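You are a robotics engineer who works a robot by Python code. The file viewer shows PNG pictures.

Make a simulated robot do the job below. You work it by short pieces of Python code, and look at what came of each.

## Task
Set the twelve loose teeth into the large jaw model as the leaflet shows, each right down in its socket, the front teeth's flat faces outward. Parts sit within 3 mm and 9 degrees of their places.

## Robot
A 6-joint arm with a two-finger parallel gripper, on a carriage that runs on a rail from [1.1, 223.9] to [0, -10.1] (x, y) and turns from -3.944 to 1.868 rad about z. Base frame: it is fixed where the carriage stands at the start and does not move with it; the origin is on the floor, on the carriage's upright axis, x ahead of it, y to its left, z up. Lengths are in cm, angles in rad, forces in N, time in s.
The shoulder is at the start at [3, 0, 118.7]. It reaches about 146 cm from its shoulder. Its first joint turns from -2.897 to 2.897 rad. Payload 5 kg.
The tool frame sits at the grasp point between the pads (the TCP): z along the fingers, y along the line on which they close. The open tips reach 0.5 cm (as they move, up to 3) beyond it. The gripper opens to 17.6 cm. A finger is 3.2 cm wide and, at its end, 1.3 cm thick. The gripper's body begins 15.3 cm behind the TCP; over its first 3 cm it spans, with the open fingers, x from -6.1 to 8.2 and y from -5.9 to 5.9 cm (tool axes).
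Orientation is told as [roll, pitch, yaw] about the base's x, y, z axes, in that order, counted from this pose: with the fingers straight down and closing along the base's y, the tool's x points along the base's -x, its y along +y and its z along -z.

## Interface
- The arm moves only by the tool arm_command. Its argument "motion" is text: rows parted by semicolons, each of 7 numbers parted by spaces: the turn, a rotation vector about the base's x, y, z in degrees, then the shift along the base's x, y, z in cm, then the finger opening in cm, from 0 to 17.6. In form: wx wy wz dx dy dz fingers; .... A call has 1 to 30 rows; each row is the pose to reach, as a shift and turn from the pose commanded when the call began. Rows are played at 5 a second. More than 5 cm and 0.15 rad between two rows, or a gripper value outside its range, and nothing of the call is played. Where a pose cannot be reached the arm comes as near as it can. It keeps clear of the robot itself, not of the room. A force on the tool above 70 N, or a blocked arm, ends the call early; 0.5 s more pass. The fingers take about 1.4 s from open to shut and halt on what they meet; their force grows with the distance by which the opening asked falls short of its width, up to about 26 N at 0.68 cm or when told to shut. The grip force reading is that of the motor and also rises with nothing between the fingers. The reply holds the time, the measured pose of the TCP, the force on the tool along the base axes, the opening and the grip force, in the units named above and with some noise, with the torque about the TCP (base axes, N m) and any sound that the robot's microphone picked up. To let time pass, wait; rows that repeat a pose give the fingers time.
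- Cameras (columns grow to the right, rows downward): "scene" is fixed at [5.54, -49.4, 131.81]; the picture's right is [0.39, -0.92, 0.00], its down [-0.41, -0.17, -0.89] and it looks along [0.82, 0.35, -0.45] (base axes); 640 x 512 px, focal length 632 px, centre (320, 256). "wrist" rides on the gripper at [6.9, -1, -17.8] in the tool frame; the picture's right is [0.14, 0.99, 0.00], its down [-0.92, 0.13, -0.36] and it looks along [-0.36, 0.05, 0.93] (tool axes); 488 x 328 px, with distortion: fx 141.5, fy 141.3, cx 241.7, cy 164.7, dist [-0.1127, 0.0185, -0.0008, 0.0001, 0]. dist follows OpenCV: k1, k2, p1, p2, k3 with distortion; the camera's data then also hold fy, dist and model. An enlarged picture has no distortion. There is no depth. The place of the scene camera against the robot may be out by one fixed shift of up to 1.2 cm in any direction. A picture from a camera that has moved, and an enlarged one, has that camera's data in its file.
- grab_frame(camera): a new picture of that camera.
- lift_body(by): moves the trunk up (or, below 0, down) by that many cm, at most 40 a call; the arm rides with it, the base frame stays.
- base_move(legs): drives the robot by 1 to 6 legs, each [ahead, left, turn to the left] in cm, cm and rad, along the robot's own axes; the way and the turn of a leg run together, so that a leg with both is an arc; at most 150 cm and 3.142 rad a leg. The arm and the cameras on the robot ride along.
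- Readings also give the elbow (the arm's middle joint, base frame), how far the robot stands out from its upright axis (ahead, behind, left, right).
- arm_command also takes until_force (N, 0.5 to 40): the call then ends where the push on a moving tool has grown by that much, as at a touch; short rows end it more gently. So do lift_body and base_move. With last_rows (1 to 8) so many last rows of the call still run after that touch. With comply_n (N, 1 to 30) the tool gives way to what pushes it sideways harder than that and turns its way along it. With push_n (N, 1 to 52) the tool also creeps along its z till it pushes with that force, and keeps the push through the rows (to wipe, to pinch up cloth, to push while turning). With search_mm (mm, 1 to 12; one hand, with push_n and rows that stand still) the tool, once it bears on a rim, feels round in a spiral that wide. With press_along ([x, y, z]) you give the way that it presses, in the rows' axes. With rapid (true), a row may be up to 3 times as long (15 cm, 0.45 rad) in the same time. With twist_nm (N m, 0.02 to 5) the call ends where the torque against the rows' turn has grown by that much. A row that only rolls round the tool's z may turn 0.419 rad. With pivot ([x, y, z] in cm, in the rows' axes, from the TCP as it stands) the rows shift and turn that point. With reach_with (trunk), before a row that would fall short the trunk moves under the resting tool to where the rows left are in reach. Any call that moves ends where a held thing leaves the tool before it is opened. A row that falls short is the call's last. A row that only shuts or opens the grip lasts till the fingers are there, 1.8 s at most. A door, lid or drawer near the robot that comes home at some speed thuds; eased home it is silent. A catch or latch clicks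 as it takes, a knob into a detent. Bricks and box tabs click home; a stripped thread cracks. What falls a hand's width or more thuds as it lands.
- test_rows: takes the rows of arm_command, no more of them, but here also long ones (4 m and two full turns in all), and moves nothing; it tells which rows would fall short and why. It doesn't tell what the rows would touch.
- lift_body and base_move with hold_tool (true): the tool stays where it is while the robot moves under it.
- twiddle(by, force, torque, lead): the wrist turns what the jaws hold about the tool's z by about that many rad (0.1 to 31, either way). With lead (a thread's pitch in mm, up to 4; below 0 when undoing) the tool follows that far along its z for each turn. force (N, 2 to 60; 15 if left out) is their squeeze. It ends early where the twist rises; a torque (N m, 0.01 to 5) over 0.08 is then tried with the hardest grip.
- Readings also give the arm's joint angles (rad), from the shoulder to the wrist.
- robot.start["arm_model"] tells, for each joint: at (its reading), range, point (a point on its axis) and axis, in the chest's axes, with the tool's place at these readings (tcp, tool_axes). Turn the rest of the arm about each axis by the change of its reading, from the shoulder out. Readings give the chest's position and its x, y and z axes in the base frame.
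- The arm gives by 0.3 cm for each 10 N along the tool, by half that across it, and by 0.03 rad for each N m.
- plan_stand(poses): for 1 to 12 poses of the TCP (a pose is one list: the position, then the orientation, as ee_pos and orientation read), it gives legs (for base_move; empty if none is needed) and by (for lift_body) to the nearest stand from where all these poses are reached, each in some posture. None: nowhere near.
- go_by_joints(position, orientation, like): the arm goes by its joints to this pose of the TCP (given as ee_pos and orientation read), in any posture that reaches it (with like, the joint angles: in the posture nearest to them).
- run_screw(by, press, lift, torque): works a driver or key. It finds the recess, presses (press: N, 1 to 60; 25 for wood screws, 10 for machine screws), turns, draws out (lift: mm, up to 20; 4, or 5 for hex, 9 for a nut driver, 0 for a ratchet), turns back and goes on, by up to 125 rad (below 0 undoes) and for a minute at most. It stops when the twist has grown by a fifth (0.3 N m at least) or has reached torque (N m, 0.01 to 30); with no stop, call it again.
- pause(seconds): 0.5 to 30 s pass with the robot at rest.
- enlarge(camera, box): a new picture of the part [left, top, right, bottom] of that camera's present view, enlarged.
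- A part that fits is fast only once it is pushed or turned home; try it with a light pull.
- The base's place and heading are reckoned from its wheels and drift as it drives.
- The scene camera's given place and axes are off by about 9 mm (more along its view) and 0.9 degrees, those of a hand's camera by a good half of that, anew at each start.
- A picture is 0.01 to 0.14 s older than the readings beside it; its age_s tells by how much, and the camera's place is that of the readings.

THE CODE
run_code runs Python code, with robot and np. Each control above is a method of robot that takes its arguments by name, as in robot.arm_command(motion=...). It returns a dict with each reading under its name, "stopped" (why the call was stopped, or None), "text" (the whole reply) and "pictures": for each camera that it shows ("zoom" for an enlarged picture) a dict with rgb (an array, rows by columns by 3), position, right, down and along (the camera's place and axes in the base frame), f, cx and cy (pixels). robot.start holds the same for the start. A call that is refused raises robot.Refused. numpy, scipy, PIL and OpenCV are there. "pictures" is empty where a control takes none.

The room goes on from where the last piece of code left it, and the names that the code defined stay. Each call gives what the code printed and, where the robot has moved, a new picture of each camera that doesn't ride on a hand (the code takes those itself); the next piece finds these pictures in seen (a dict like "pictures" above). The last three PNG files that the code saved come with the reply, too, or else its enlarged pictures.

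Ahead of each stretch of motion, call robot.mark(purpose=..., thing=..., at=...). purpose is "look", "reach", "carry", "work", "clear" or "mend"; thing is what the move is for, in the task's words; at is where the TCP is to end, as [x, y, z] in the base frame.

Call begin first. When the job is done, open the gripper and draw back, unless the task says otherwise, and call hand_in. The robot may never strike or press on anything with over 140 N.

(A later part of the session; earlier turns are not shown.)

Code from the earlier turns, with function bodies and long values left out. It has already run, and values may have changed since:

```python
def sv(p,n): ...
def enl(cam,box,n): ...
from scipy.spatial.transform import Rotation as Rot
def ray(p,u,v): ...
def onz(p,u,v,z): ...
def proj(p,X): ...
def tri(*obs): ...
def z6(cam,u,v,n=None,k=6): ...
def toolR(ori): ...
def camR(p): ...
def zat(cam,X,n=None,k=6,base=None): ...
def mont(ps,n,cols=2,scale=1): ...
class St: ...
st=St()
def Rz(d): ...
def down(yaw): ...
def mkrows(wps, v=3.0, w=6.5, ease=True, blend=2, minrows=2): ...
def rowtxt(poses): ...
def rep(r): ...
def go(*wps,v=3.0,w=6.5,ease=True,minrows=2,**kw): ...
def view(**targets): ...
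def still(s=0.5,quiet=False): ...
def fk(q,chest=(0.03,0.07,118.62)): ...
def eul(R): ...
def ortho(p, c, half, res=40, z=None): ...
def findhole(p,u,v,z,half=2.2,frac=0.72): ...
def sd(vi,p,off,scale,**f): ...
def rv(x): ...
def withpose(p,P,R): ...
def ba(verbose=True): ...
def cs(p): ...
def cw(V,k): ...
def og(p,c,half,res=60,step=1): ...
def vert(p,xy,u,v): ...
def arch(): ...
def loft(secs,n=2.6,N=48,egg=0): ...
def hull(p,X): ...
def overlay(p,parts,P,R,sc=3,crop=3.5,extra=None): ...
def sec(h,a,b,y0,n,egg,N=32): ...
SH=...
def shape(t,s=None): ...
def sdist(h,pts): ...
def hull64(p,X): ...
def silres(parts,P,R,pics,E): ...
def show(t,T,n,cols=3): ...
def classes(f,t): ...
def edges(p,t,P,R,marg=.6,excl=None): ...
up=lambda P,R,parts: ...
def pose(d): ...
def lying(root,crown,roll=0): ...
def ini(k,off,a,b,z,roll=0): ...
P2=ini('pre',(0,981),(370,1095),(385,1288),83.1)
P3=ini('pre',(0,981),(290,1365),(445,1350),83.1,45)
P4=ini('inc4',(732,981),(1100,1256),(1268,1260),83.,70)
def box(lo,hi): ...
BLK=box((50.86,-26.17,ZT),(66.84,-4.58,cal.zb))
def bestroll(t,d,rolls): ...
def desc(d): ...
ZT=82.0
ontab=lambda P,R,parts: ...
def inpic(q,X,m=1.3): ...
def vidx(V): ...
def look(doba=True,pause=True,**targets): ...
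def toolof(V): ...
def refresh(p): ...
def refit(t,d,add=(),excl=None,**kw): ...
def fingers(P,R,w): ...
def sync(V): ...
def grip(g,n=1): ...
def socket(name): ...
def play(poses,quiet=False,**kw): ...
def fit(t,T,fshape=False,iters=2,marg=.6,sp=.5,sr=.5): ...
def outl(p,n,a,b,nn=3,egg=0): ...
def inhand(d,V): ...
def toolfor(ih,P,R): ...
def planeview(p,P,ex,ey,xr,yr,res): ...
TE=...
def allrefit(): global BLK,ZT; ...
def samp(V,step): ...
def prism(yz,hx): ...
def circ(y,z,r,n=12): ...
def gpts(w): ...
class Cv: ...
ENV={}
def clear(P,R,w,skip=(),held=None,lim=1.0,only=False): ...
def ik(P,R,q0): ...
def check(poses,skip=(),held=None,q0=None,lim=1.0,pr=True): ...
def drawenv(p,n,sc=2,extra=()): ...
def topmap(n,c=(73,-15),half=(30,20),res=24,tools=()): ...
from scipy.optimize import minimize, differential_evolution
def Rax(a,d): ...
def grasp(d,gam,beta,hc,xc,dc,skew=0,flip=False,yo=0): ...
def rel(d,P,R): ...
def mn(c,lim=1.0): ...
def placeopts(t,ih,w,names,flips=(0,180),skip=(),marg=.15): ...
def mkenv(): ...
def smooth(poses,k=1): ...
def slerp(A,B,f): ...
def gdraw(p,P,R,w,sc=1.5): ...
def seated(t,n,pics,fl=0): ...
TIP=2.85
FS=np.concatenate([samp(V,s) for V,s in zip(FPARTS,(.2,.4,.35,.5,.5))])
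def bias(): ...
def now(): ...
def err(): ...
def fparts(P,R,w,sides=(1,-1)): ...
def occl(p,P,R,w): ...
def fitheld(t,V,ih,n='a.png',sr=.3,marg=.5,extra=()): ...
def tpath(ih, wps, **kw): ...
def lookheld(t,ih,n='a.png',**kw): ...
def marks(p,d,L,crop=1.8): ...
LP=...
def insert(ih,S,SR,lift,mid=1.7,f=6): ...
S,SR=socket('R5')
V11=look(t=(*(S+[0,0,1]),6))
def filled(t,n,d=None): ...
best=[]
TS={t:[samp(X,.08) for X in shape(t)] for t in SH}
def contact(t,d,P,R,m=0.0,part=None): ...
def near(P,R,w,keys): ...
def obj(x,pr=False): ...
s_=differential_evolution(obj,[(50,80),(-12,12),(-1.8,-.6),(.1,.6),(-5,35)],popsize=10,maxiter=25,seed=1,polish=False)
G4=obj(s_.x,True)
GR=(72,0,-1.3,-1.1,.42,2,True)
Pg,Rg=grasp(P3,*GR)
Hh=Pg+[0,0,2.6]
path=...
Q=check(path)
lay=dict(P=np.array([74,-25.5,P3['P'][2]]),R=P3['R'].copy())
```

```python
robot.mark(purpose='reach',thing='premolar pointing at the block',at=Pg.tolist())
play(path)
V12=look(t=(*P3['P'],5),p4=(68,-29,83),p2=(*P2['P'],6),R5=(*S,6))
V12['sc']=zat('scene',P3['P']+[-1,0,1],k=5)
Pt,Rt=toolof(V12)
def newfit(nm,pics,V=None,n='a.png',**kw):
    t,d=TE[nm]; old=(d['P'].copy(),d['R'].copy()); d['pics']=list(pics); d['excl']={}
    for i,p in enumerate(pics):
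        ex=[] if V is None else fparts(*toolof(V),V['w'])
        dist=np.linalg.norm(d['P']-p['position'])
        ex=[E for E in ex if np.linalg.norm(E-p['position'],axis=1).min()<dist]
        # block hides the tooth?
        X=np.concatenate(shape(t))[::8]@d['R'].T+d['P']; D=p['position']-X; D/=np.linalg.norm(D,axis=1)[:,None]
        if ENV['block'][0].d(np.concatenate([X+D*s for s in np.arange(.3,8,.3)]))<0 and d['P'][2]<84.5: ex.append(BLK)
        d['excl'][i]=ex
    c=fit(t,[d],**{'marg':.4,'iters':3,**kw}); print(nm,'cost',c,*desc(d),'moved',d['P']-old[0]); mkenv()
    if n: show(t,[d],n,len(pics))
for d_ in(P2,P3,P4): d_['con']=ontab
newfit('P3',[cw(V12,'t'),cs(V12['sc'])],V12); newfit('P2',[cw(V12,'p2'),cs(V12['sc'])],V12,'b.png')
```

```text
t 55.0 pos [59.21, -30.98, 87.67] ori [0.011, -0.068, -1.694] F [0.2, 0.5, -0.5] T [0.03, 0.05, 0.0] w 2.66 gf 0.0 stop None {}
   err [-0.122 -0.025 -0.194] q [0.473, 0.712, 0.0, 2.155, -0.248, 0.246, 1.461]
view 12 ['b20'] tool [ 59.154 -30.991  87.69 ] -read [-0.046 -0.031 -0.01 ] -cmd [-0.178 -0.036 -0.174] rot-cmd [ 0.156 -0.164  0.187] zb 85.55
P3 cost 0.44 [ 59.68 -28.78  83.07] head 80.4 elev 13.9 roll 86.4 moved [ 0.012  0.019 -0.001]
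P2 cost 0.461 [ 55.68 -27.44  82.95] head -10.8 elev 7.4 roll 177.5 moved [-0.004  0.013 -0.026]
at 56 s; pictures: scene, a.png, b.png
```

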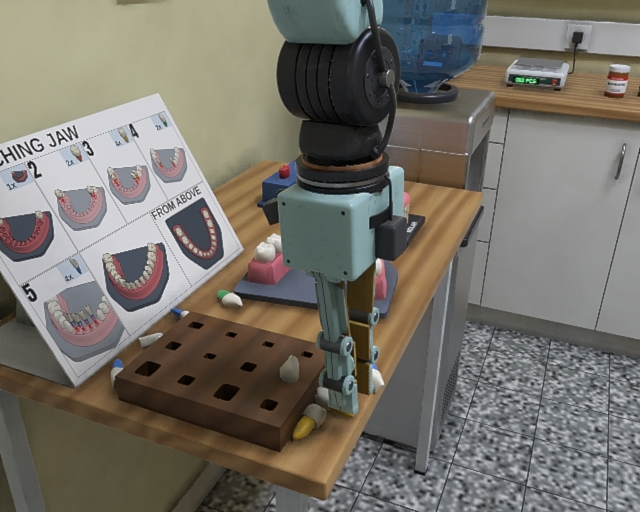

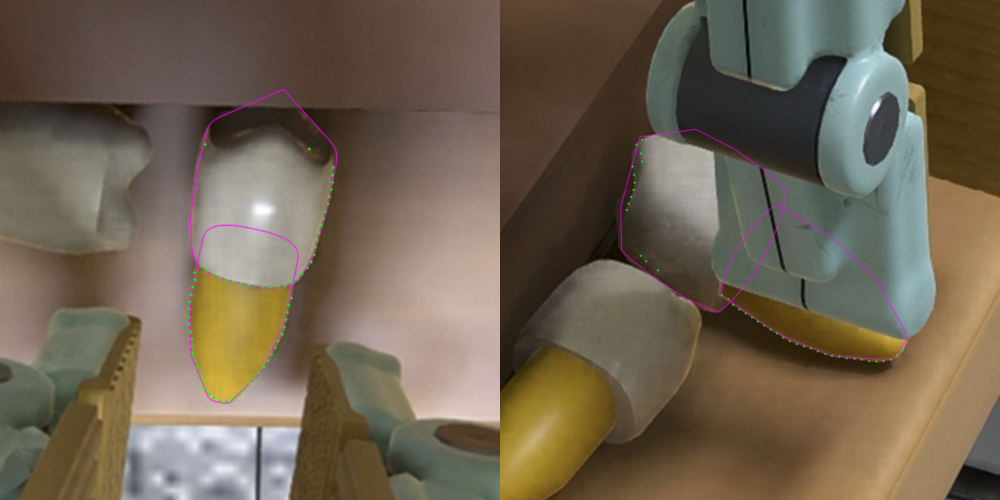

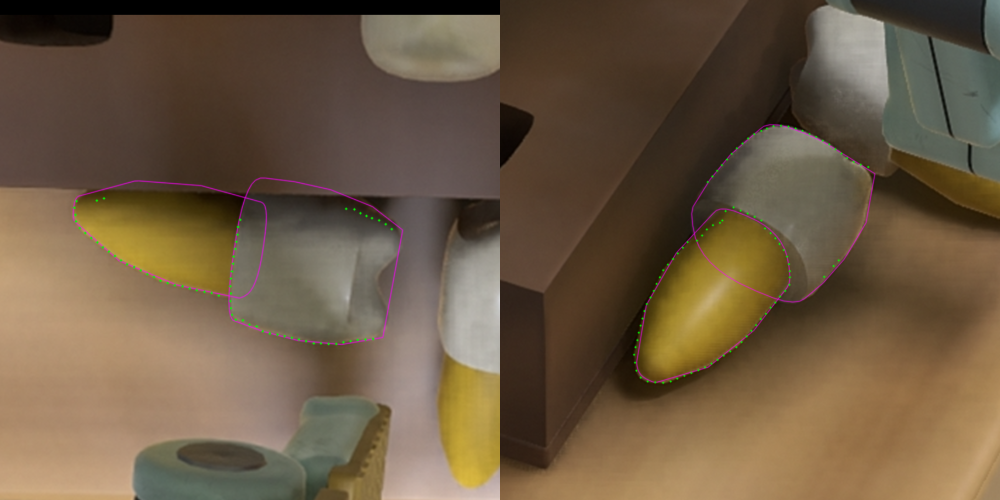

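```python
def approach(Pg,Rg,w,skip,f=4,v=.8,tol=.12,pre=.35):
    r=go((Pg+[0,0,pre]-.6*err(),Rg,w),v=v,until_force=f)
    if not r['stopped'] and pre>0: r=go((Pg-err(),Rg,w),v=.2,ease=False,until_force=f)
    print('  off',now()[0]-Pg,clear(*now(),st.last['grip_width'],skip)); return r
P3['R']=P3['R']@Rz(3)
Pg,Rg=grasp(P3,*GR)
r=approach(Pg,Rg,None,('P3',),pre=0)
if not r['stopped']:
    r=grip(0.9); ih=rel(P3,*now())
    if 1.4<r['grip_width']<2:
        del TE['P3']; mkenv()
        Z=P3['P'][2]; Pl,Rl=toolfor(ih,np.array([74,-25.5,Z]),P3['R'])
        robot.mark(purpose='carry',thing='premolar, to where its crown can be gripped',at=Pl.tolist())
        path=tpath(ih,[(P3['P']+[.2,-.7,1],None,None),(P3['P']+[1.5,-1,4],None,None),([70,-29,Z+4.2],None,None),([74,-25.8,Z+3],None,None),([74,-25.5,Z+.6],None,None)],v=2)
        check(path,held=('pre',*ih,r['grip_width'])); play(path)
        V13,ih,d=lookheld('pre',ih); print(desc(d),min((X@d['R'].T+d['P'])[:,2].min() for X in shape('pre')))
```

```text
t 57.2 pos [59.5, -30.98, 85.25] ori [0.011, -0.067, -1.707] F [-0.5, -0.3, 0.3] T [0.03, 0.03, 0.02] w 2.66 gf 0.0 stop None {}
   err [ 0.066 -0.068 -0.116] q [0.469, 0.75, 0.0, 2.149, -0.284, 0.22, 1.511]
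  off [ 0.127 -0.077 -0.022] {'table': 0.21, 'P2': 0.37}
t 58.0 pos [59.49, -30.97, 85.27] ori [0.011, -0.067, -1.707] F [0.6, 0.5, 0.6] T [0.01, -0.02, -0.01] w 1.6 gf 16.4 stop None {'mean force': [-0.08, -0.35, -0.03]}
   err [ 0.056 -0.058 -0.096] q [0.469, 0.75, 0.0, 2.149, -0.284, 0.22, 1.513]
13 rows; clear {'table': (0.54, 0), 'block': (0.45, 0), 'P2': (0.86, 0)} 
  q end [ 0.345  0.823  0.     1.869 -0.162  0.432  1.506] max step [0.021 0.016 0.039 0.03  0.034 0.033] limit margin [2.387 1.236 0.417 2.578 1.552 1.489] min|j6| 0.22
t 61.0 pos [73.39, -27.64, 85.95] ori [0.011, -0.067, -1.707] F [-0.2, -0.2, 0.3] T [-0.03, -0.04, 0.03] w 1.6 gf 16.4 stop None {}
   err [-0.383  0.078  0.082] q [0.346, 0.82, 0.0, 1.876, -0.159, 0.424, 1.503]
view 13 ['R3', 'b00', 'b11', 'b20', 'b21', 'b12', 'b22'] tool [ 73.474 -27.709  85.968] -read [ 0.084 -0.069 -0.032] -cmd [-0.299  0.009  0.099] rot-cmd [ 0.18  -0.195 -0.013] zb 85.54
held cost 0.366 shift in tool [-0.035  0.093  0.069] turn in tooth axes [0.3 2.7 1.3]
(array([ 73.8 , -25.54,  83.72]), 'head', 83.3, 'elev', 13.6, 'roll', 90.1) 82.6117653924118
at 61 s; pictures: scene, a.png
```

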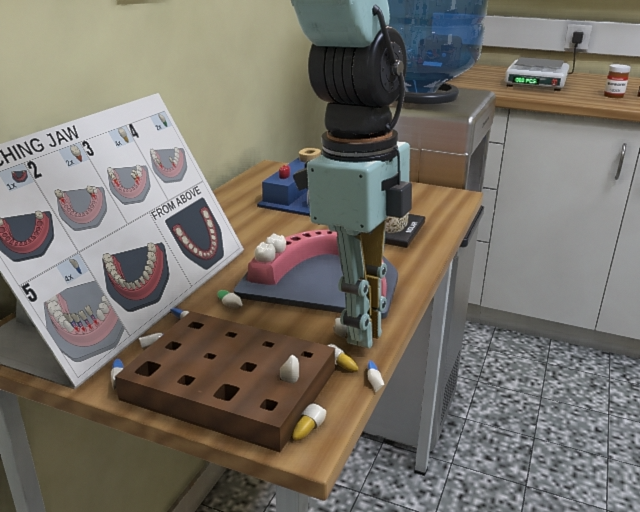

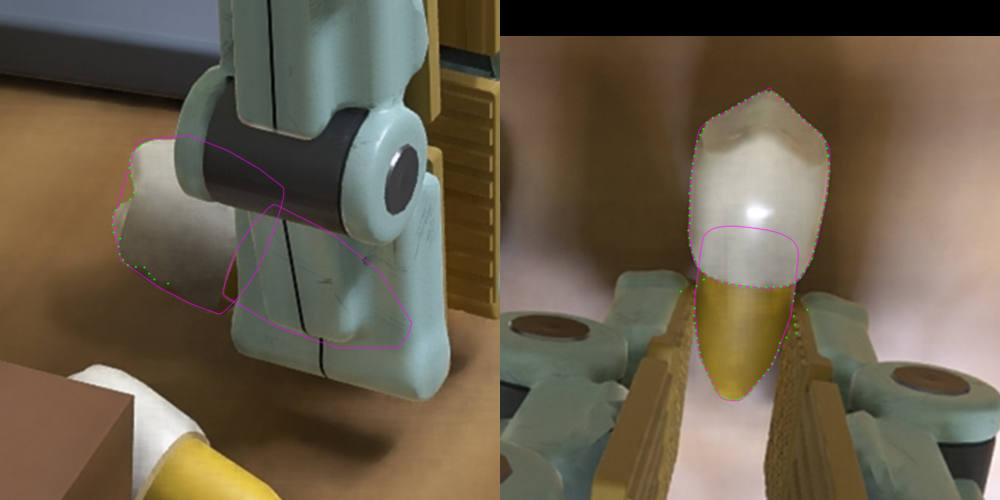

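```python
def lowest(t,d): return min((X@d['R'].T+d['P'])[:,2].min() for X in shape(t))
def heldpose(ih): P,R=now(); return dict(P=P+R@ih[0],R=R@ih[1])
r=go((st.P+[0,0,ZT-lowest('pre',d)],None,None),v=.3,ease=False,until_force=3)
P3=heldpose(ih); P3['con']=ontab; print(lowest('pre',P3)); TE['P3']=('pre',P3); mkenv()
grip(3.2)
V14=look(pause=False,t=(*P3['P'],6)); V14['sc']=zat('scene',P3['P']); newfit('P3',[cw(V14,'t'),cs(V14['sc'])],V14)
GC=(28,0,1.15,-1.05,.55,0,True)
Pg,Rg=grasp(P3,*GC)
path=tpath((np.array([0,0,2.3]),),[(Pg+Rg@[0,0,2.3]+[0,-.5,1.3],slerp(st.R,Rg,.4),None),(Pg+Rg@[0,0,2.3]+[0,0,.7],Rg,None)])
Q=check(path,lim=3)
```

```text
t 62.9 pos [73.56, -27.61, 85.35] ori [0.011, -0.067, -1.707] F [0.0, 0.5, 0.5] T [0.05, 0.04, 0.0] w 1.6 gf 16.6 stop stopped in row 3: the force on the tool changed by as much as was asked; the commanded pose now lies on the row's line, as far along as the tool got {}
   err [-0.213  0.108  0.088] q [0.346, 0.829, 0.0, 1.874, -0.159, 0.417, 1.504]
81.96244494551384
t 63.4 pos [73.56, -27.61, 85.35] ori [0.011, -0.067, -1.707] F [-0.9, 0.0, 0.6] T [0.01, 0.02, 0.04] w 3.22 gf 0.0 stop None {'mean force': [0.17, 0.15, -0.32]}
   err [0. 0. 0.] q [0.346, 0.829, 0.0, 1.874, -0.159, 0.419, 1.504]
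view 14 ['R3', 'b00', 'b11', 'b20', 'b21'] tool [ 73.576 -27.661  85.333] -read [ 0.016 -0.051 -0.017] -cmd [ 0.016 -0.051 -0.017] rot-cmd [-0.016  0.009  0.075] zb 85.54
P3 cost 0.166 [ 73.9  -25.49  83.1 ] head 83.3 elev 14.1 roll 89.6 moved [-0.07   0.016  0.039]
9 rows; clear {'table': (0.55, 0), 'block': (2.65, 0), 'P4': (0.94, 0), 'I4': (1.4, 0), 'P3': (0.54, 7), 'plate': (2.39, 8)} 
  q end [-0.015  0.958  0.     1.882 -1.192  0.914  2.76 ] max step [0.061 0.038 0.012 0.236 0.097 0.271] limit margin [2.516 1.101 0.652 1.67  1.093 0.242] min|j6| 0.42
at 63 s; pictures: scene, a.png
```

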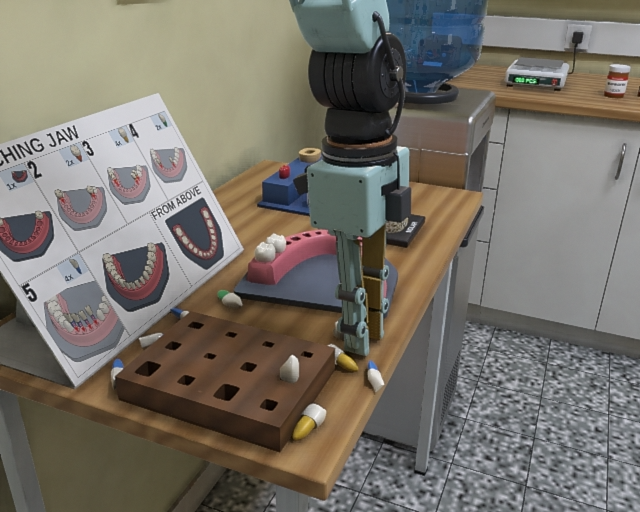

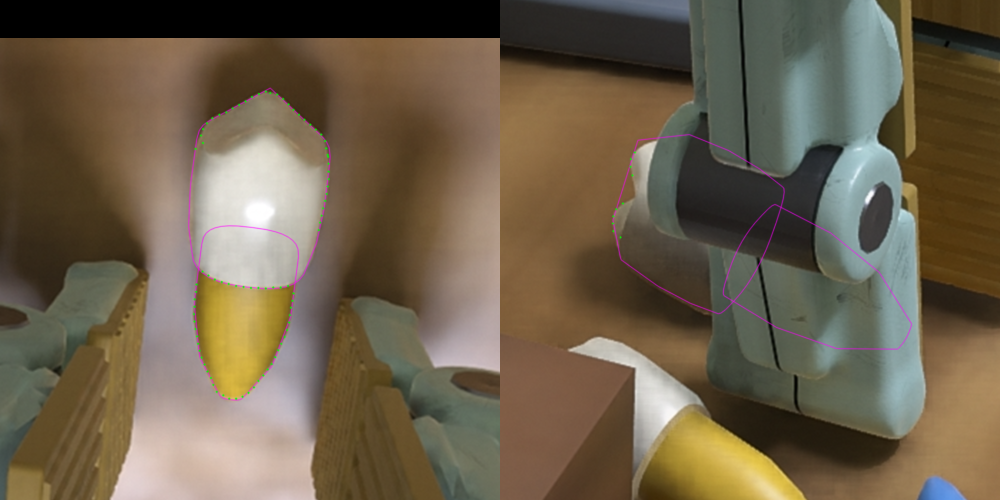

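```python
robot.mark(purpose='reach',thing='crown of the premolar',at=Pg.tolist())
TP=(np.array([0,0,2.3]),)
path=tpath(TP,[(Pg+Rg@TP[0]+[-.1,-1.2,2.0],slerp(st.R,Rg,.3),None),(Pg+Rg@TP[0]+[0,0,1.0],Rg,None)],w=4.5)
play(path)
r=approach(Pg,Rg,None,('P3',),pre=0,v=.4)
if not r['stopped']:
    r=grip(1.3); ih=rel(P3,*now())
    V15=look(pause=False,t=(*P3['P'],6)); V15['sc']=zat('scene',P3['P']); ih,d=fitheld('pre',V15,rel(P3,*toolof(V15)))
    del TE['P3']; mkenv(); placeopts('pre',ih,r['grip_width'],['L4','R4'])
```

```text
t 66.3 pos [74.18, -23.46, 86.75] ori [-0.005, -0.835, -1.681] F [-0.3, 0.1, 0.0] T [-0.03, 0.04, -0.03] w 3.22 gf 0.0 stop None {}
   err [ 0.033 -0.075  0.045] q [-0.014, 0.955, 0.0, 1.881, -1.19, 0.915, 2.751]
t 67.8 pos [74.27, -23.43, 85.58] ori [-0.002, -0.837, -1.68] F [-0.2, 0.1, -0.5] T [0.0, 0.04, 0.02] w 3.22 gf 0.0 stop None {}
   err [ 0.152 -0.121 -0.108] q [-0.016, 0.97, 0.0, 1.874, -1.197, 0.911, 2.765]
  off [ 0.139 -0.096 -0.142] {'table': 0.42}
t 68.9 pos [74.27, -23.42, 85.57] ori [-0.002, -0.834, -1.679] F [-0.2, 0.2, -0.5] T [0.02, -0.02, 0.01] w 2.07 gf 25.5 stop None {'mean force': [-0.1, 0.12, 0.04]}
   err [ 0.152 -0.111 -0.118] q [-0.016, 0.97, 0.0, 1.874, -1.197, 0.911, 2.765]
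view 15 ['R3', 'R4', 'b00', 'b11', 'b20', 'b21'] tool [ 74.266 -23.318  85.591] -read [-0.004  0.102  0.021] -cmd [ 0.148 -0.008 -0.097] rot-cmd [0.106 0.171 0.305] zb 85.57
held cost 0.539 shift in tool [0.    0.137 0.012] turn in tooth axes [-3.9  1.5  0.3]
L4 0 lift 0.5 {'gum': 0.18, 'L6': 0.97} eul [-1. 24. 68.] q [-0.06  1.01  1.32 -0.46  1.02 -0.84]
L4 180 lift 0.7 {'gum': 0.23, 'L6': 0.79} eul [  -1.   24. -112.] q [0.27 0.93 1.54 0.64 0.75 1.19]
R4 0 lift 2.3 {'R5': 0.36} eul [ -1.  24. -51.] q [0.31 1.21 0.83 0.21 1.47 0.52]
R4 180 lift 2.6 {'R5': 0.31} eul [ -1.  24. 129.] q [ 0.11  0.87  1.71 -0.87  0.36 -1.57]
at 69 s; pictures: scene, a.png
```

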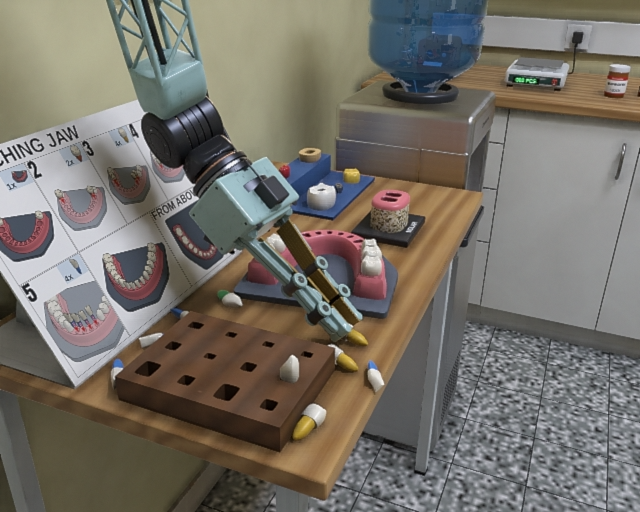

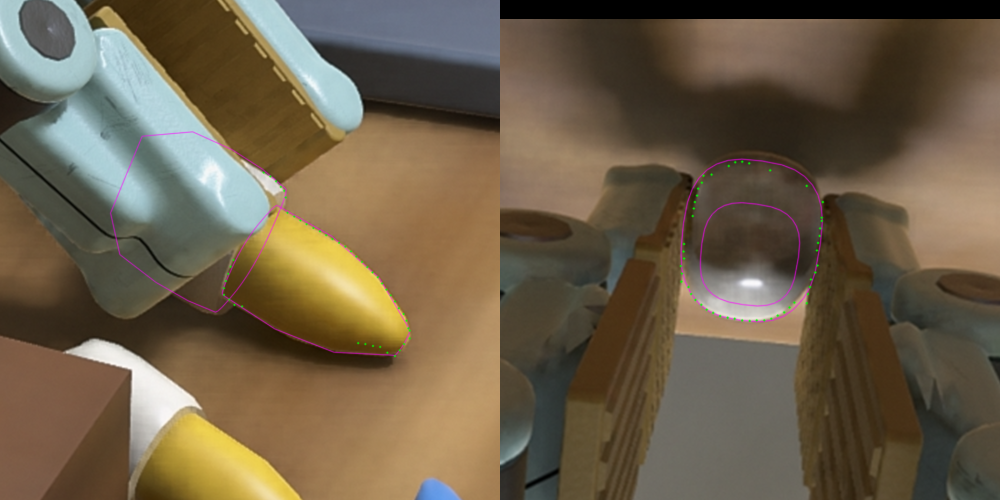

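```python
ih=(ih[0],rel(P3,*toolof(V15))[1])
def carry(t,ih,S,SR,mids,w=5,v=2.5,h=3.5,run=True,skip=()):
    Pg,Rg=toolfor(ih,S,SR); X=st.P+st.R@ih[0]
    path=tpath(ih,[(np.array(m[0],float),slerp(st.R,Rg,m[1]) if np.isscalar(m[1]) else m[1],None) for m in mids]+[(S+[0,0,h+2.5],Rg,None),(S+[0,0,h],Rg,None)],v=v,w=w)
    check(path,skip=skip,held=(t,*ih,st.last['grip_width']),lim=2)
    if len(path)<=30: print(robot.test_rows(motion=rowtxt(path))['text'])
    return path,Pg
S,SR=socket('L4'); SR=SR@Rz(180)
path,Pg=carry('pre',ih,S,SR,[(P3['P']+[0,0,3],0),([80,-19,94.5],.5),(S+[-2,-2,7.2],.97)])
```

```text
21 rows; clear {'table': (0.49, 0), 'P4': (1.87, 0), 'gum': (0.64, 20)} 
  q end [0.297 0.892 0.    1.567 0.729 0.781 1.094] max step [0.026 0.041 0.026 0.141 0.055 0.127] limit margin [2.555 1.089 0.683 1.665 1.084 0.237] min|j6| 0.64
every row is in reach
at 69 s; pictures: scene
```

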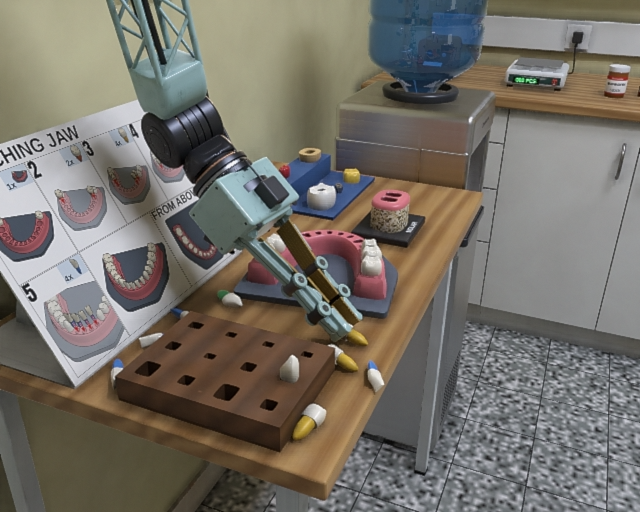

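```python
robot.mark(purpose='carry',thing='premolar',at=Pg.tolist())
play(path)
V16,ih,d=lookheld('pre',ih)
def offs(d,n,fl):
    S,SR=socket(n); SR=SR@Rz(fl); print('to socket',d['P']-S,np.degrees(Rot.from_matrix(d['R']@SR.T).as_rotvec())); return S,SR
S,SR=offs(d,'L4',180); mont([marks(p,d,LP) for p in d['pics']],'b.png')
```

```text
t 73.6 pos [91.84, -11.0, 92.7] ori [0.011, 0.483, -1.936] F [-0.4, 0.0, -0.5] T [0.02, -0.01, -0.03] w 2.07 gf 24.8 stop None {}
   err [ 0.171 -0.254 -0.138] q [0.295, 0.895, 0.0, 1.562, 0.721, 0.777, 1.098]
view 16 ['b03', 'b13', 'b22', 'b23'] tool [ 91.81  -10.955  92.696] -read [-0.03   0.035  0.026] -cmd [ 0.141 -0.21  -0.142] rot-cmd [-0.468 -0.059  0.153] zb 85.56
held cost 0.539 shift in tool [ 0.023 -0.008  0.132] turn in tooth axes [-1.6  0.9 -2.4]
to socket [ 0.159 -0.148  3.24 ] [ 0.631 -1.501 -2.233]
at 74 s; pictures: scene, a.png, b.png
```

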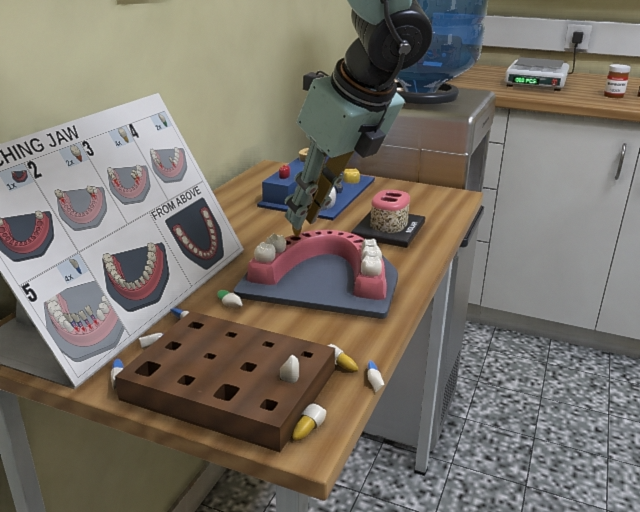

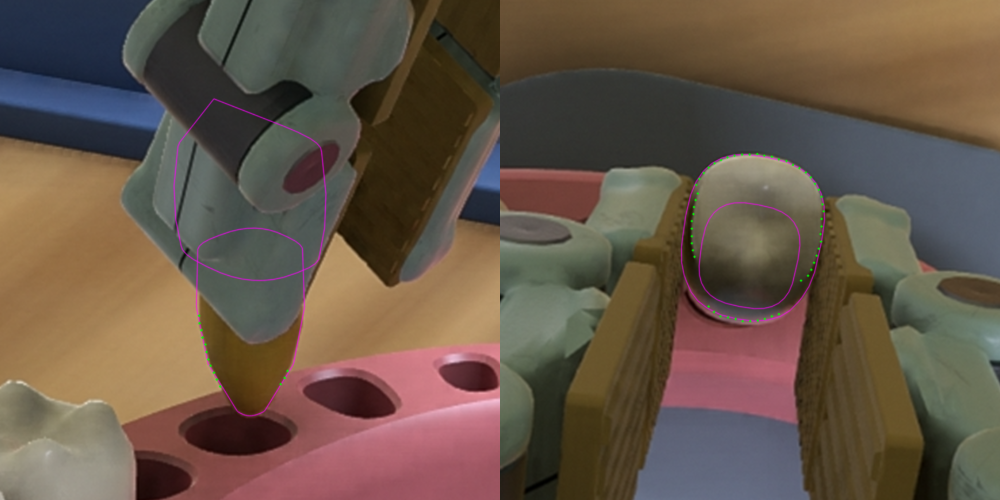

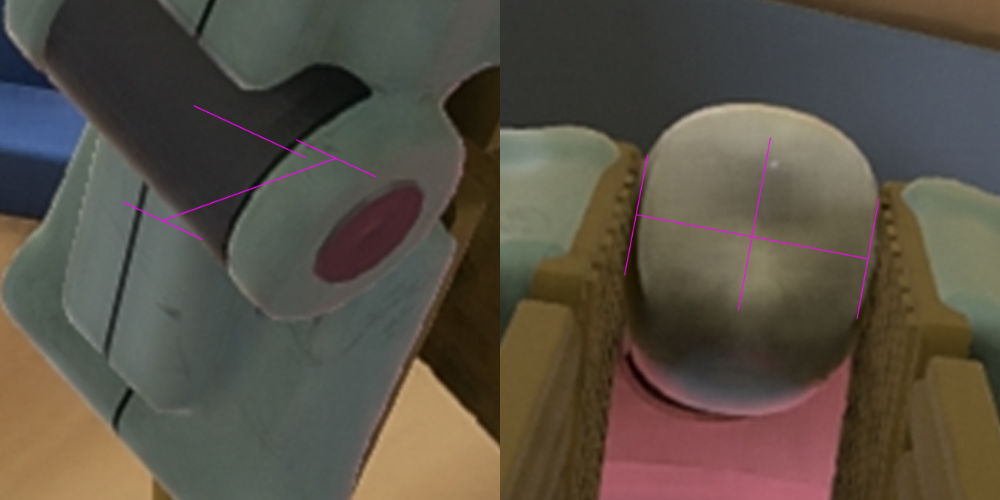

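```python
ih=(ih[0],ih[1]@Rz(1.5))
r=insert(ih,S,SR,.7,f=4)
def release(t,n,w,fl=0,thing='tooth'):
    S=socket(n)[0]; robot.mark(purpose='clear',thing=thing,at=st.P.tolist())
    grip(w); V=look(pause=False,t=(*(S+[0,0,1]),6)); V['sc']=zat('scene',S+[0,0,1])
    d=seated(t,n,[cs(V['sc']),cw(V,'t')],fl); show(t,[d],'a.png',2); return V
if heldpose(ih)['P'][2]-S[2]<1.9: V17=release('pre','L4',2.8,thing='premolar')
```

```text
t 75.4 pos [91.83, -10.63, 91.27] ori [-0.01, 0.458, -1.934] F [-0.1, -0.4, -0.4] T [0.04, 0.01, -0.03] w 2.07 gf 25.1 stop None {}
   err [ 0.164  0.03  -0.009] q [0.284, 0.915, 0.0, 1.546, 0.681, 0.778, 1.131]
  offset [0.05  0.19  1.803]
t 76.6 pos [91.68, -10.82, 90.99] ori [-0.007, 0.465, -1.932] F [0.2, 1.6, 0.9] T [0.02, 0.0, -0.02] w 2.07 gf 25.1 stop stopped in row 4: the force on the tool changed by as much as was asked; the commanded pose now lies on the row's line, as far along as the tool got {}
   err [0.064 0.03  0.814] q [0.288, 0.918, 0.0, 1.546, 0.691, 0.777, 1.115]
  offset [-0.1    0.     1.523]
t 77.2 pos [91.65, -10.88, 90.96] ori [-0.015, 0.458, -1.935] F [-0.2, 0.2, 0.3] T [-0.03, -0.05, -0.04] w 2.81 gf 0.1 stop None {'mean force': [0.36, 0.39, 0.31]}
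   err [-0.03 -0.06 -0.03] q [0.288, 0.92, 0.0, 1.541, 0.679, 0.782, 1.129]
view 17 ['b13', 'b22', 'b23', 'b03'] tool [ 91.729 -10.868  90.901] -read [ 0.079  0.012 -0.059] -cmd [ 0.049 -0.048 -0.089] rot-cmd [-0.234  0.421 -0.025] zb 85.56
L4 cost 1.195 off [-0.006  0.034  0.13 ] rot [ 0.8 -0.5 -0.8]
at 77 s; pictures: scene, a.png
```

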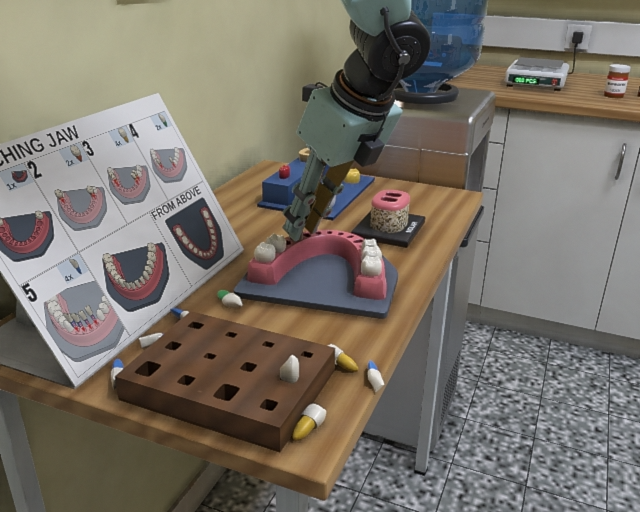

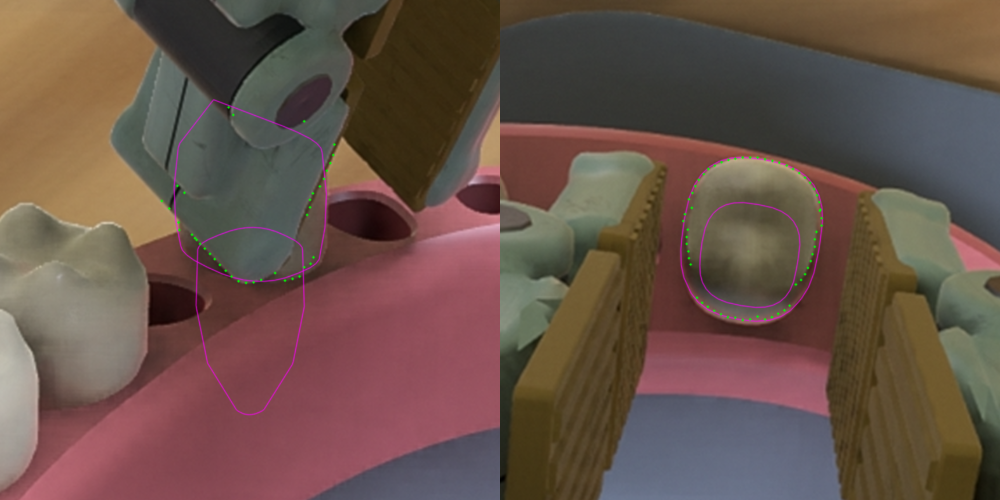

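```python
filled('pre','L4'); sync(V17)
def endpinch(t,d,ang,xc,zt,lean=0):
    # closing direction ang (deg); tool yaw = ang-90; root tip at tool x = xc; finger tips at height zt
    R=down(ang-90)@Rax([0,1,0],lean); X=np.concatenate(shape(t))@d['R'].T+d['P']; y=X@R[:,1]
    tip=d['P']-d['R'][:,2]*SH[t][1]; P=tip-R[:,0]*xc-R[:,2]*2.4; P+=R[:,1]*((y.max()+y.min())/2-P@R[:,1])
    w=y.max()-y.min(); P-=R[:,2]*(zt-(gpts(w)@R.T+P)[:,2].min())/abs(R[2,2]); return P,R,w
Pg,Rg,w=endpinch('pre',P2,-3,1.1,ZT+.13); print(Pg,w,clear(Pg,Rg,w+.9,('P2',)),contact('pre',P2,Pg,Rg))
lay=dict(P=np.array([56,-28.9,P2['P'][2]]),R=Rz(-34)@P2['R'])
for gam in(10,20):
  for flip in(False,):
    P,R=grasp(lay,gam,0,1.25,-1.1,.5,0,flip); print('P2',gam,clear(P,R,3.2,('P2',),lim=3))
    placeopts('pre',rel(lay,P,R),2.38,['L5','R4'])
lay4=dict(P=np.array([74,-25.5,P4['P'][2]]),R=P4['R'])
P,R=grasp(lay4,28,0,1.25,-1.1,.5,0,True); print('P4',clear(P,R,3.2,('P4',),lim=3)); placeopts('pre',rel(lay4,P,R),2.45,['L5','R4'])
```

```text
[ 55.438 -28.138  85.035] 5.304367519027572 {'table': 0.13, 'block': 0.07} (array([1.251, 2.652, 1.814]), array([ 0.95 , -2.652,  2.272]), array([ 0.   , -0.868,  2.367]), array([ 0.17 ,  0.162, -2.862]))
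P2 10 {'table': 0.47, 'block': 0.8, 'C2': 2.51, 'I4': 1.37}
L5 0 lift 2.2 {'L4': 0.19} eul [ -0. -10. 168.] q [ 0.1   0.99  1.31  0.02  1.02 -3.05]
L5 180 lift 2.1 {'L6': 0.21} eul [ -0. -10. -12.] q [ 0.08  0.82  1.74 -0.06  0.41  0.18]
R4 0 lift 2.1 {'R5': 0.15} eul [ -0. -10.  41.] q [ 0.29  0.92  1.48  0.24  0.66 -1.2 ]
R4 180 lift 0.0 {'gum': 0.24, 'R5': 0.81} eul [   0.  -10. -139.] q [ 0.16  1.03  1.2  -0.16  1.02  2.34]
P2 20 {'table': 0.41, 'block': 0.51, 'C2': 2.3, 'I4': 2.8}
L5 0 lift 2.6 {'L4': 0.17} eul [ -0. -20. 168.] q [ 0.11  1.09  1.1   0.04  1.3  -3.06]
L5 180 lift 2.5 {'L6': 0.18} eul [ -0. -20. -12.] q [ 0.07  0.79  1.89 -0.39  0.13  0.51]
R4 0 lift 2.6 {'R5': 0.19} eul [ -0. -20.  41.] q [ 0.35  0.9   1.57  0.59  0.57 -1.56]
R4 180 lift 0.4 {'gum': 0.22, 'R5': 0.77} eul [  -0.  -20. -139.] q [ 0.12  1.11  1.05 -0.27  1.23  2.42]
P4 {'table': 0.62, 'plate': 1.85, 'gum': 2.37, 'L7': 2.12}
L5 0 lift 2.9 {'L6': 0.22} eul [  0.  28. 118.] q [-0.09  0.86  1.77 -1.01  0.54 -1.08]
L5 180 lift 3.0 {'L4': 0.2} eul [  0.  28. -62.] q [0.25 1.08 1.18 0.38 1.24 0.64]
R4 0 lift 1.1 {'gum': 0.6, 'R5': 0.15} eul [ 0. 28. -8.] q [ 0.21  1.37  0.47 -0.03  1.79 -0.07]
R4 180 lift 3.0 {'R5': 0.22} eul [  0.  28. 172.] q [ 0.24  0.83  1.85  2.14  0.06 -5.37]
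at 77 s; pictures: none, as the robot has not moved
```

```python
for ang in(-3,-5,-7):
  for lean in(0,-3,3):
    for xc in(1.1,1.2):
      Pg,Rg,w=endpinch('pre',P2,ang,xc,ZT+.13,lean); c=contact('pre',P2,Pg,Rg); print(ang,lean,xc,clear(Pg,Rg,w+.9,('P2',)),c[0],c[1])
```

```text
-3 0 1.1 {'table': 0.13, 'block': 0.07} [1.251 2.652 1.814] [ 0.95  -2.652  2.272]
-3 0 1.2 {'table': 0.13, 'block': 0.09} [1.351 2.652 1.814] [ 1.05  -2.652  2.272]
-3 -3 1.1 {'table': 0.13, 'block': -0.02} [1.217 2.652 1.833] [ 0.941 -2.652  2.306]
-3 -3 1.2 {'table': 0.13, 'block': 0.07} [1.317 2.652 1.827] [ 1.041 -2.652  2.301]
-3 3 1.1 {'table': 0.13, 'block': 0.12} [1.284 2.652 1.964] [ 0.959 -2.652  2.406]
-3 3 1.2 {'table': 0.13, 'block': 0.22} [1.384 2.652 1.969] [ 1.059 -2.652  2.411]
-5 0 1.1 {'table': 0.13, 'block': 0.04} [1.434 2.645 1.814] [ 0.948 -2.645  2.272]
-5 0 1.2 {'table': 0.13, 'block': 0.05} [1.534 2.645 1.814] [ 1.048 -2.645  2.272]
-5 -3 1.1 {'table': 0.13, 'block': -0.09} [1.4   2.645 1.823] [ 0.94  -2.645  2.306]
-5 -3 1.2 {'table': 0.13, 'block': 0.01} [1.5   2.645 1.818] [ 1.04  -2.645  2.301]
-5 3 1.1 {'table': 0.13, 'block': 0.07} [1.467 2.645 1.973] [ 0.958 -2.645  2.406]
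-5 3 1.2 {'table': 0.13, 'block': 0.17} [1.567 2.645 1.978] [ 1.058 -2.645  2.411]
-7 0 1.1 {'table': 0.13, 'block': 0.0} [1.587 2.633 1.813] [ 0.975 -2.636  2.252]
-7 0 1.2 {'table': 0.13, 'block': 0.02} [1.52  2.621 1.805] [ 1.075 -2.636  2.252]
-7 -3 1.1 {'table': 0.13, 'block': -0.15} [1.583 2.636 1.813] [ 0.965 -2.636  2.285]
-7 -3 1.2 {'table': 0.13, 'block': -0.05} [1.572 2.627 1.809] [ 1.065 -2.636  2.279]
-7 3 1.1 {'table': 0.13, 'block': 0.01} [1.538 2.627 1.972] [ 0.985 -2.636  2.387]
-7 3 1.2 {'table': 0.13, 'block': 0.11} [1.553 2.621 1.969] [ 1.085 -2.636  2.392]
at 77 s; pictures: none, as the robot has not moved
```

```python
Pg,Rg,w=endpinch('pre',P2,-3,1.1,ZT+.15,2)
Hh=Pg+[0,-.9,1.5]
path=smooth(mkrows([(st.P+[-.3,-.8,3.6],None,None),([78,-19,95.5],slerp(st.R,Rg,.6),6.3),(Hh+[1,-.5,8],Rg,None),(Hh+[0,0,3],Rg,None),(Hh,Rg,None)]))
check(path,lim=2)
robot.mark(purpose='reach',thing='premolar lying along the block',at=Pg.tolist())
play(path)
V18=look(t=(*P2['P'],4.5),p4=(68,-29,83)); V18['sc']=zat('scene',P2['P']); V18['sc2']=zat('scene',socket('L4')[0]+[0,0,1])
newfit('P2',[cw(V18,'t'),cs(V18['sc'])],V18)
d=seated('pre','L4',[cs(V18['sc2'])]); show('pre',[d],'b.png',1)
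```

```text
20 rows; clear {'gum': (1.44, 0), 'L6': (1.12, 0), 'L4': (0.67, 0), 'block': (1.02, 18), 'P2': (0.84, 19), 'table': (1.65, 19)} 
  q end [0.526 0.713 0.    2.21  0.133 0.237 0.968] max step [0.025 0.036 0.049 0.062 0.051 0.02 ] limit margin [2.337 1.139 0.356 2.183 1.202 1.855] min|j6| 0.24
t 81.6 pos [55.5, -29.31, 86.46] ori [0.001, 0.039, -1.617] F [-0.3, 0.8, 0.7] T [-0.01, -0.07, -0.01] w 6.28 gf 0.0 stop None {}
   err [ 0.067 -0.183 -0.149] q [0.529, 0.717, 0.0, 2.206, 0.15, 0.239, 0.944]
view 18 ['b11', 'b20', 'b21', 'b12', 'b22', 'b02'] tool [ 55.486 -29.274  86.535] -read [-0.034  0.026  0.055] -cmd [ 0.053 -0.147 -0.074] rot-cmd [ 0.154 -0.084  0.245] zb 85.56
P2 cost 0.856 [ 55.66 -27.52  82.99] head -13.5 elev 7.4 roll 169.9 moved [-0.022 -0.079  0.033]
L4 cost 0.0 off [0. 0. 0.] rot [0. 0. 0.]
at 82 s; pictures: scene, a.png, b.png
```

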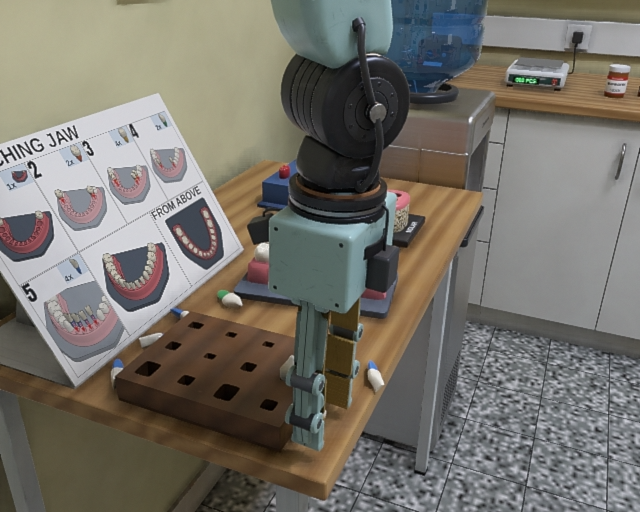

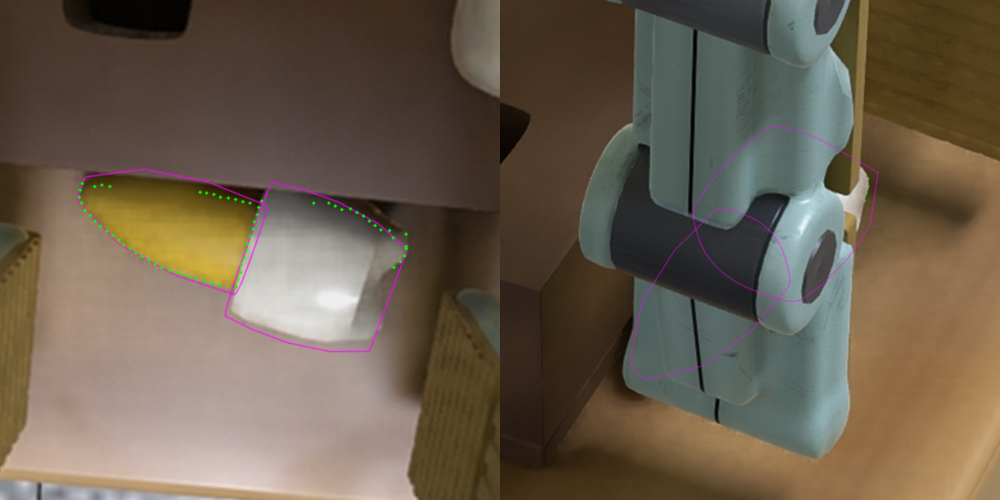

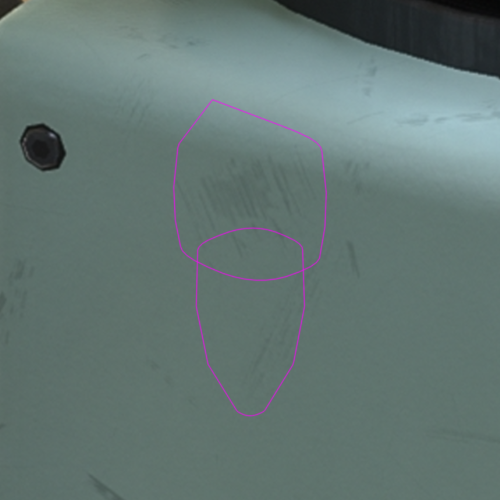

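```python
def frompose(P,head,elev,roll):
    z=Rz(head)@np.array([np.cos(np.radians(elev)),0,np.sin(np.radians(elev))]); y=np.cross([0,0,1.],z); y/=np.linalg.norm(y); y=Rax(z,roll)@y
    return dict(P=np.array(P,float),R=np.stack([np.cross(y,z),y,z],1))
P2.update(frompose([55.68,-27.45,82.97],-10.7,6.8,177.5)); mkenv()
c=-.6*err()
r=go((Pg+c+[0,-.3,.25],Rg,None),v=.6,until_force=4)
if not r['stopped']: r=go((Pg-err(),Rg,None),v=.2,ease=False,until_force=4)
print(now()[0]-Pg,clear(*now(),6.28,('P2',)),contact('pre',P2,*now())[:2])
```

```text
t 83.5 pos [55.43, -28.6, 85.23] ori [0.001, 0.037, -1.619] F [0.0, 0.1, -0.6] T [0.0, 0.02, -0.01] w 6.28 gf 0.1 stop None {}
   err [ 0.028 -0.162 -0.174] q [0.518, 0.735, 0.0, 2.217, 0.169, 0.209, 0.935]
t 84.4 pos [55.54, -28.12, 85.2] ori [0.001, 0.037, -1.619] F [0.0, 1.1, -0.2] T [0.0, 0.01, -0.01] w 6.28 gf 0.1 stop None {}
   err [ 0.101 -0.029 -0.028] q [0.51, 0.735, 0.0, 2.22, 0.171, 0.206, 0.941]
[0.073 0.133 0.146] {'table': 0.29, 'block': 0.0} (array([1.11 , 2.593, 2.087]), array([ 0.803, -2.717,  2.477]))
at 84 s; pictures: scene
```

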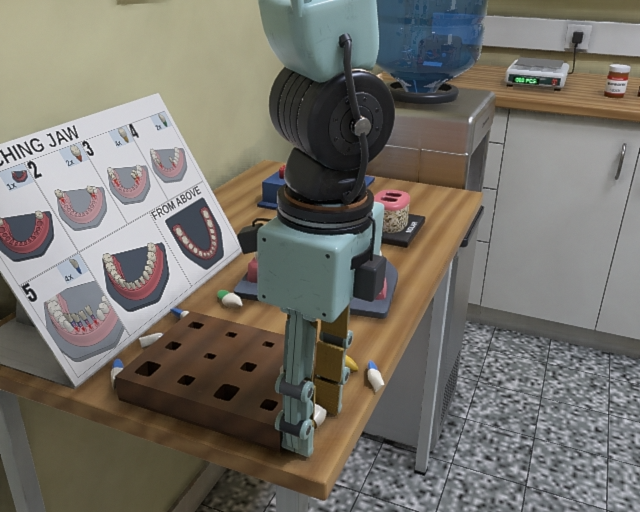

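```python
r=grip(4.9); ih=rel(P2,*now())
V19=look(pause=False,t=(*P2['P'],4.5)); mont([overlay(cw(V19,'t'),shape('pre'),P2['P'],P2['R'])],'a.png',1)
for hd,p_ in((-55,(55.6,-28.9)),(-62,(55.6,-29.1))):
  lay=frompose([*p_,82.97],hd,6.8,177.5); print(lay['P']-lay['R'][:,2]*2.86,lay['P']+lay['R'][:,2]*2.37)
  for gam in(2,6):
    P,R=grasp(lay,gam,0,1.3,-1.1,.5,0); print('P2',hd,gam,clear(P,R,3.2,('P2',),lim=4),ik(P,R,[.77,1.19,0,1.5,.37,1.6,-.1]))
    placeopts('pre',rel(lay,P,R),2.38,['L5'],marg=.1)
```

```text
t 85.2 pos [55.54, -28.12, 85.2] ori [0.001, 0.037, -1.619] F [0.5, -1.0, -0.2] T [0.02, -0.01, 0.01] w 5.26 gf 9.9 stop None {'mean force': [-0.25, 0.13, 0.03]}
   err [ 0.101 -0.029 -0.028] q [0.51, 0.735, 0.0, 2.22, 0.171, 0.206, 0.942]
view 19 ['b20', 'b21', 'b12', 'b22', 'b02'] tool [ 55.516 -28.098  85.247] -read [-0.024  0.022  0.047] -cmd [ 0.078 -0.008  0.019] rot-cmd [ 0.144 -0.076  0.244] zb 85.56
[ 53.971 -26.574  82.631] [ 56.95  -30.828  83.251]
P2 -55 2 {'table': 0.54, 'block': 1.56, 'C2': 3.2, 'I4': 0.92} [0.675 1.378 0.    1.187 0.306 1.97  0.167]
L5 0 lift 1.7 {'L4': 0.14} eul [  0.  -2. 168.] q [ 0.1   0.92  1.47  0.01  0.79 -3.03]
L5 180 lift 1.6 {'L6': 0.13} eul [  0.  -2. -12.] q [ 0.09  0.86  1.6  -0.01  0.64  0.13]
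P2 -55 6 {'table': 0.51, 'block': 1.4, 'C2': 3.07, 'I4': 1.15} [0.673 1.338 0.    1.231 0.295 1.897 0.162]
L5 0 lift 1.9 {'L4': 0.15} eul [  0.  -6. 168.] q [ 0.1   0.95  1.39  0.01  0.9  -3.04]
L5 180 lift 1.8 {'L6': 0.15} eul [ -0.  -6. -12.] q [ 0.09  0.84  1.67 -0.03  0.53  0.15]
[ 54.267 -26.593  82.631] [ 56.705 -31.178  83.251]
P2 -62 2 {'table': 0.54, 'block': 2.04, 'C2': 3.7, 'I4': 2.22} [0.722 1.364 0.    1.232 0.381 1.927 0.196]
L5 0 lift 1.7 {'L4': 0.14} eul [  0.  -2. 168.] q [ 0.1   0.92  1.47  0.01  0.79 -3.03]
L5 180 lift 1.6 {'L6': 0.13} eul [  0.  -2. -12.] q [ 0.09  0.86  1.6  -0.01  0.64  0.13]
P2 -62 6 {'table': 0.51, 'block': 1.88, 'C2': 3.56, 'I4': 2.3} [0.72  1.325 0.    1.274 0.369 1.856 0.192]
L5 0 lift 1.9 {'L4': 0.15} eul [  0.  -6. 168.] q [ 0.1   0.95  1.39  0.01  0.9  -3.04]
L5 180 lift 1.8 {'L6': 0.15} eul [  0.  -6. -12.] q [ 0.09  0.84  1.67 -0.03  0.53  0.15]
at 85 s; pictures: scene, a.png
```

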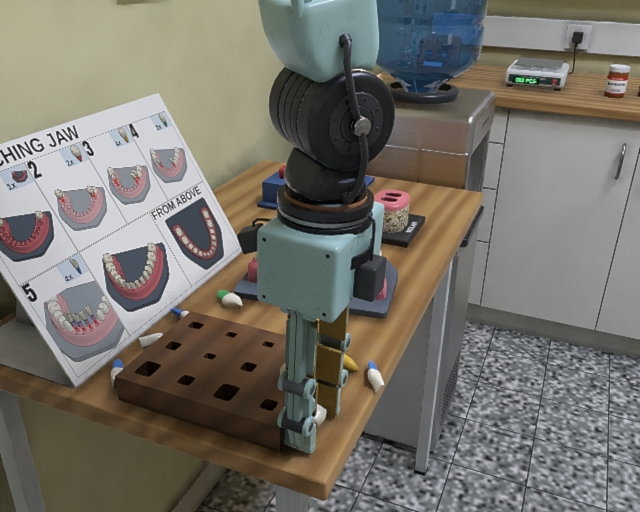

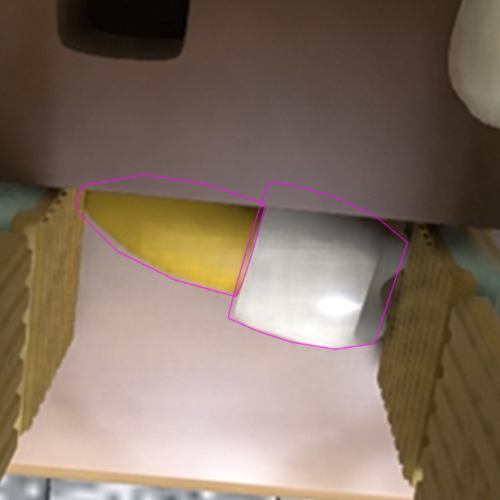

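```python
ih=rel(P2,*toolof(V19)); ih=(ih[0]+[0,.05,0],ih[1]); del TE['P2']; mkenv()
for hd,p_ in((-90,(76,-26.5)),(-97,(76.5,-26.8))):
  lay=frompose([*p_,82.97],hd,6.8,177.5)
  for gam in(3,6):
    P,R=grasp(lay,gam,0,1.3,-1.1,.5,0); print('P2',hd,gam,clear(P,R,3.2,lim=4),ik(P,R,[.77,1.19,0,1.5,.37,1.6,.3]))
Pl,Rl=toolfor(ih,lay['P'],lay['R']); print(clear(Pl,Rl,6.2,lim=4))
Z=82.97
path=tpath(ih,[(P2['P']+[0,-1,.8],None,None),(P2['P']+[1,-2.5,4.2],slerp(st.R,Rl,.04),None),([68,-30,Z+4.8],slerp(st.R,Rl,.5),None),([76.2,-27,Z+3.6],Rl,None),([76.5,-26.8,Z+.6],None,None)],v=2,w=6)
Q=check(path,held=('pre',*ih,5.26),lim=2)
```

```text
P2 -90 3 {'table': 0.53, 'plate': 2.03, 'P4': 3.72, 'I4': 1.96} [0.711 1.396 0.    1.111 0.879 1.818 0.482]
P2 -90 6 {'table': 0.51, 'plate': 2.01, 'P4': 3.71, 'I4': 2.04} [0.707 1.367 0.    1.141 0.857 1.769 0.477]
P2 -97 3 {'table': 0.53, 'plate': 1.86, 'P4': 3.93, 'I4': 1.77} [0.738 1.362 0.    1.218 0.952 1.731 0.456]
P2 -97 6 {'table': 0.51, 'plate': 1.83, 'P4': 3.93, 'I4': 1.85} [0.735 1.334 0.    1.244 0.932 1.683 0.455]
{'table': 0.28, 'plate': 2.9}
20 rows; clear {'table': (0.41, 0), 'block': (0.52, 0)} 
  q end [0.357 0.832 0.    1.84  0.03  0.435 2.741] max step [0.013 0.018 0.031 0.026 0.035 0.125] limit margin [2.33  1.227 0.346 2.691 1.545 0.261] min|j6| 0.21
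at 85 s; pictures: none, as the robot has not moved
```

```python
robot.mark(purpose='carry',thing='premolar, to where its crown can be gripped',at=Pl.tolist())
r=play(path)
X=st.P+st.R@ih[0]; V20=look(t=(*X,4.5),p4=(68,-28.5,83,5)); V20['sc']=zat('scene',X); ih,d=fitheld('pre',V20,ih); print(desc(d),lowest('pre',d))
```

```text
t 89.7 pos [75.72, -26.53, 85.81] ori [0.002, 0.043, -3.122] F [-0.1, 0.5, 0.1] T [-0.03, 0.0, -0.01] w 5.26 gf 10.1 stop None {}
   err [-0.122  0.098 -0.037] q [0.354, 0.833, 0.0, 1.845, 0.03, 0.422, 2.738]
view 20 ['b11', 'b20', 'b23'] tool [ 75.752 -26.566  85.749] -read [ 0.022 -0.026 -0.061] -cmd [-0.09   0.062 -0.097] rot-cmd [-0.062 -0.332  0.163] zb 85.57
held cost 0.262 shift in tool [ 0.037  0.056 -0.005] turn in tooth axes [-0.2  0.9  8.1]
(array([ 76.46, -26.79,  83.48]), 'head', -97.1, 'elev', 7.7, 'roll', -174.0) 82.51664841613777
at 90 s; pictures: scene, a.png
```

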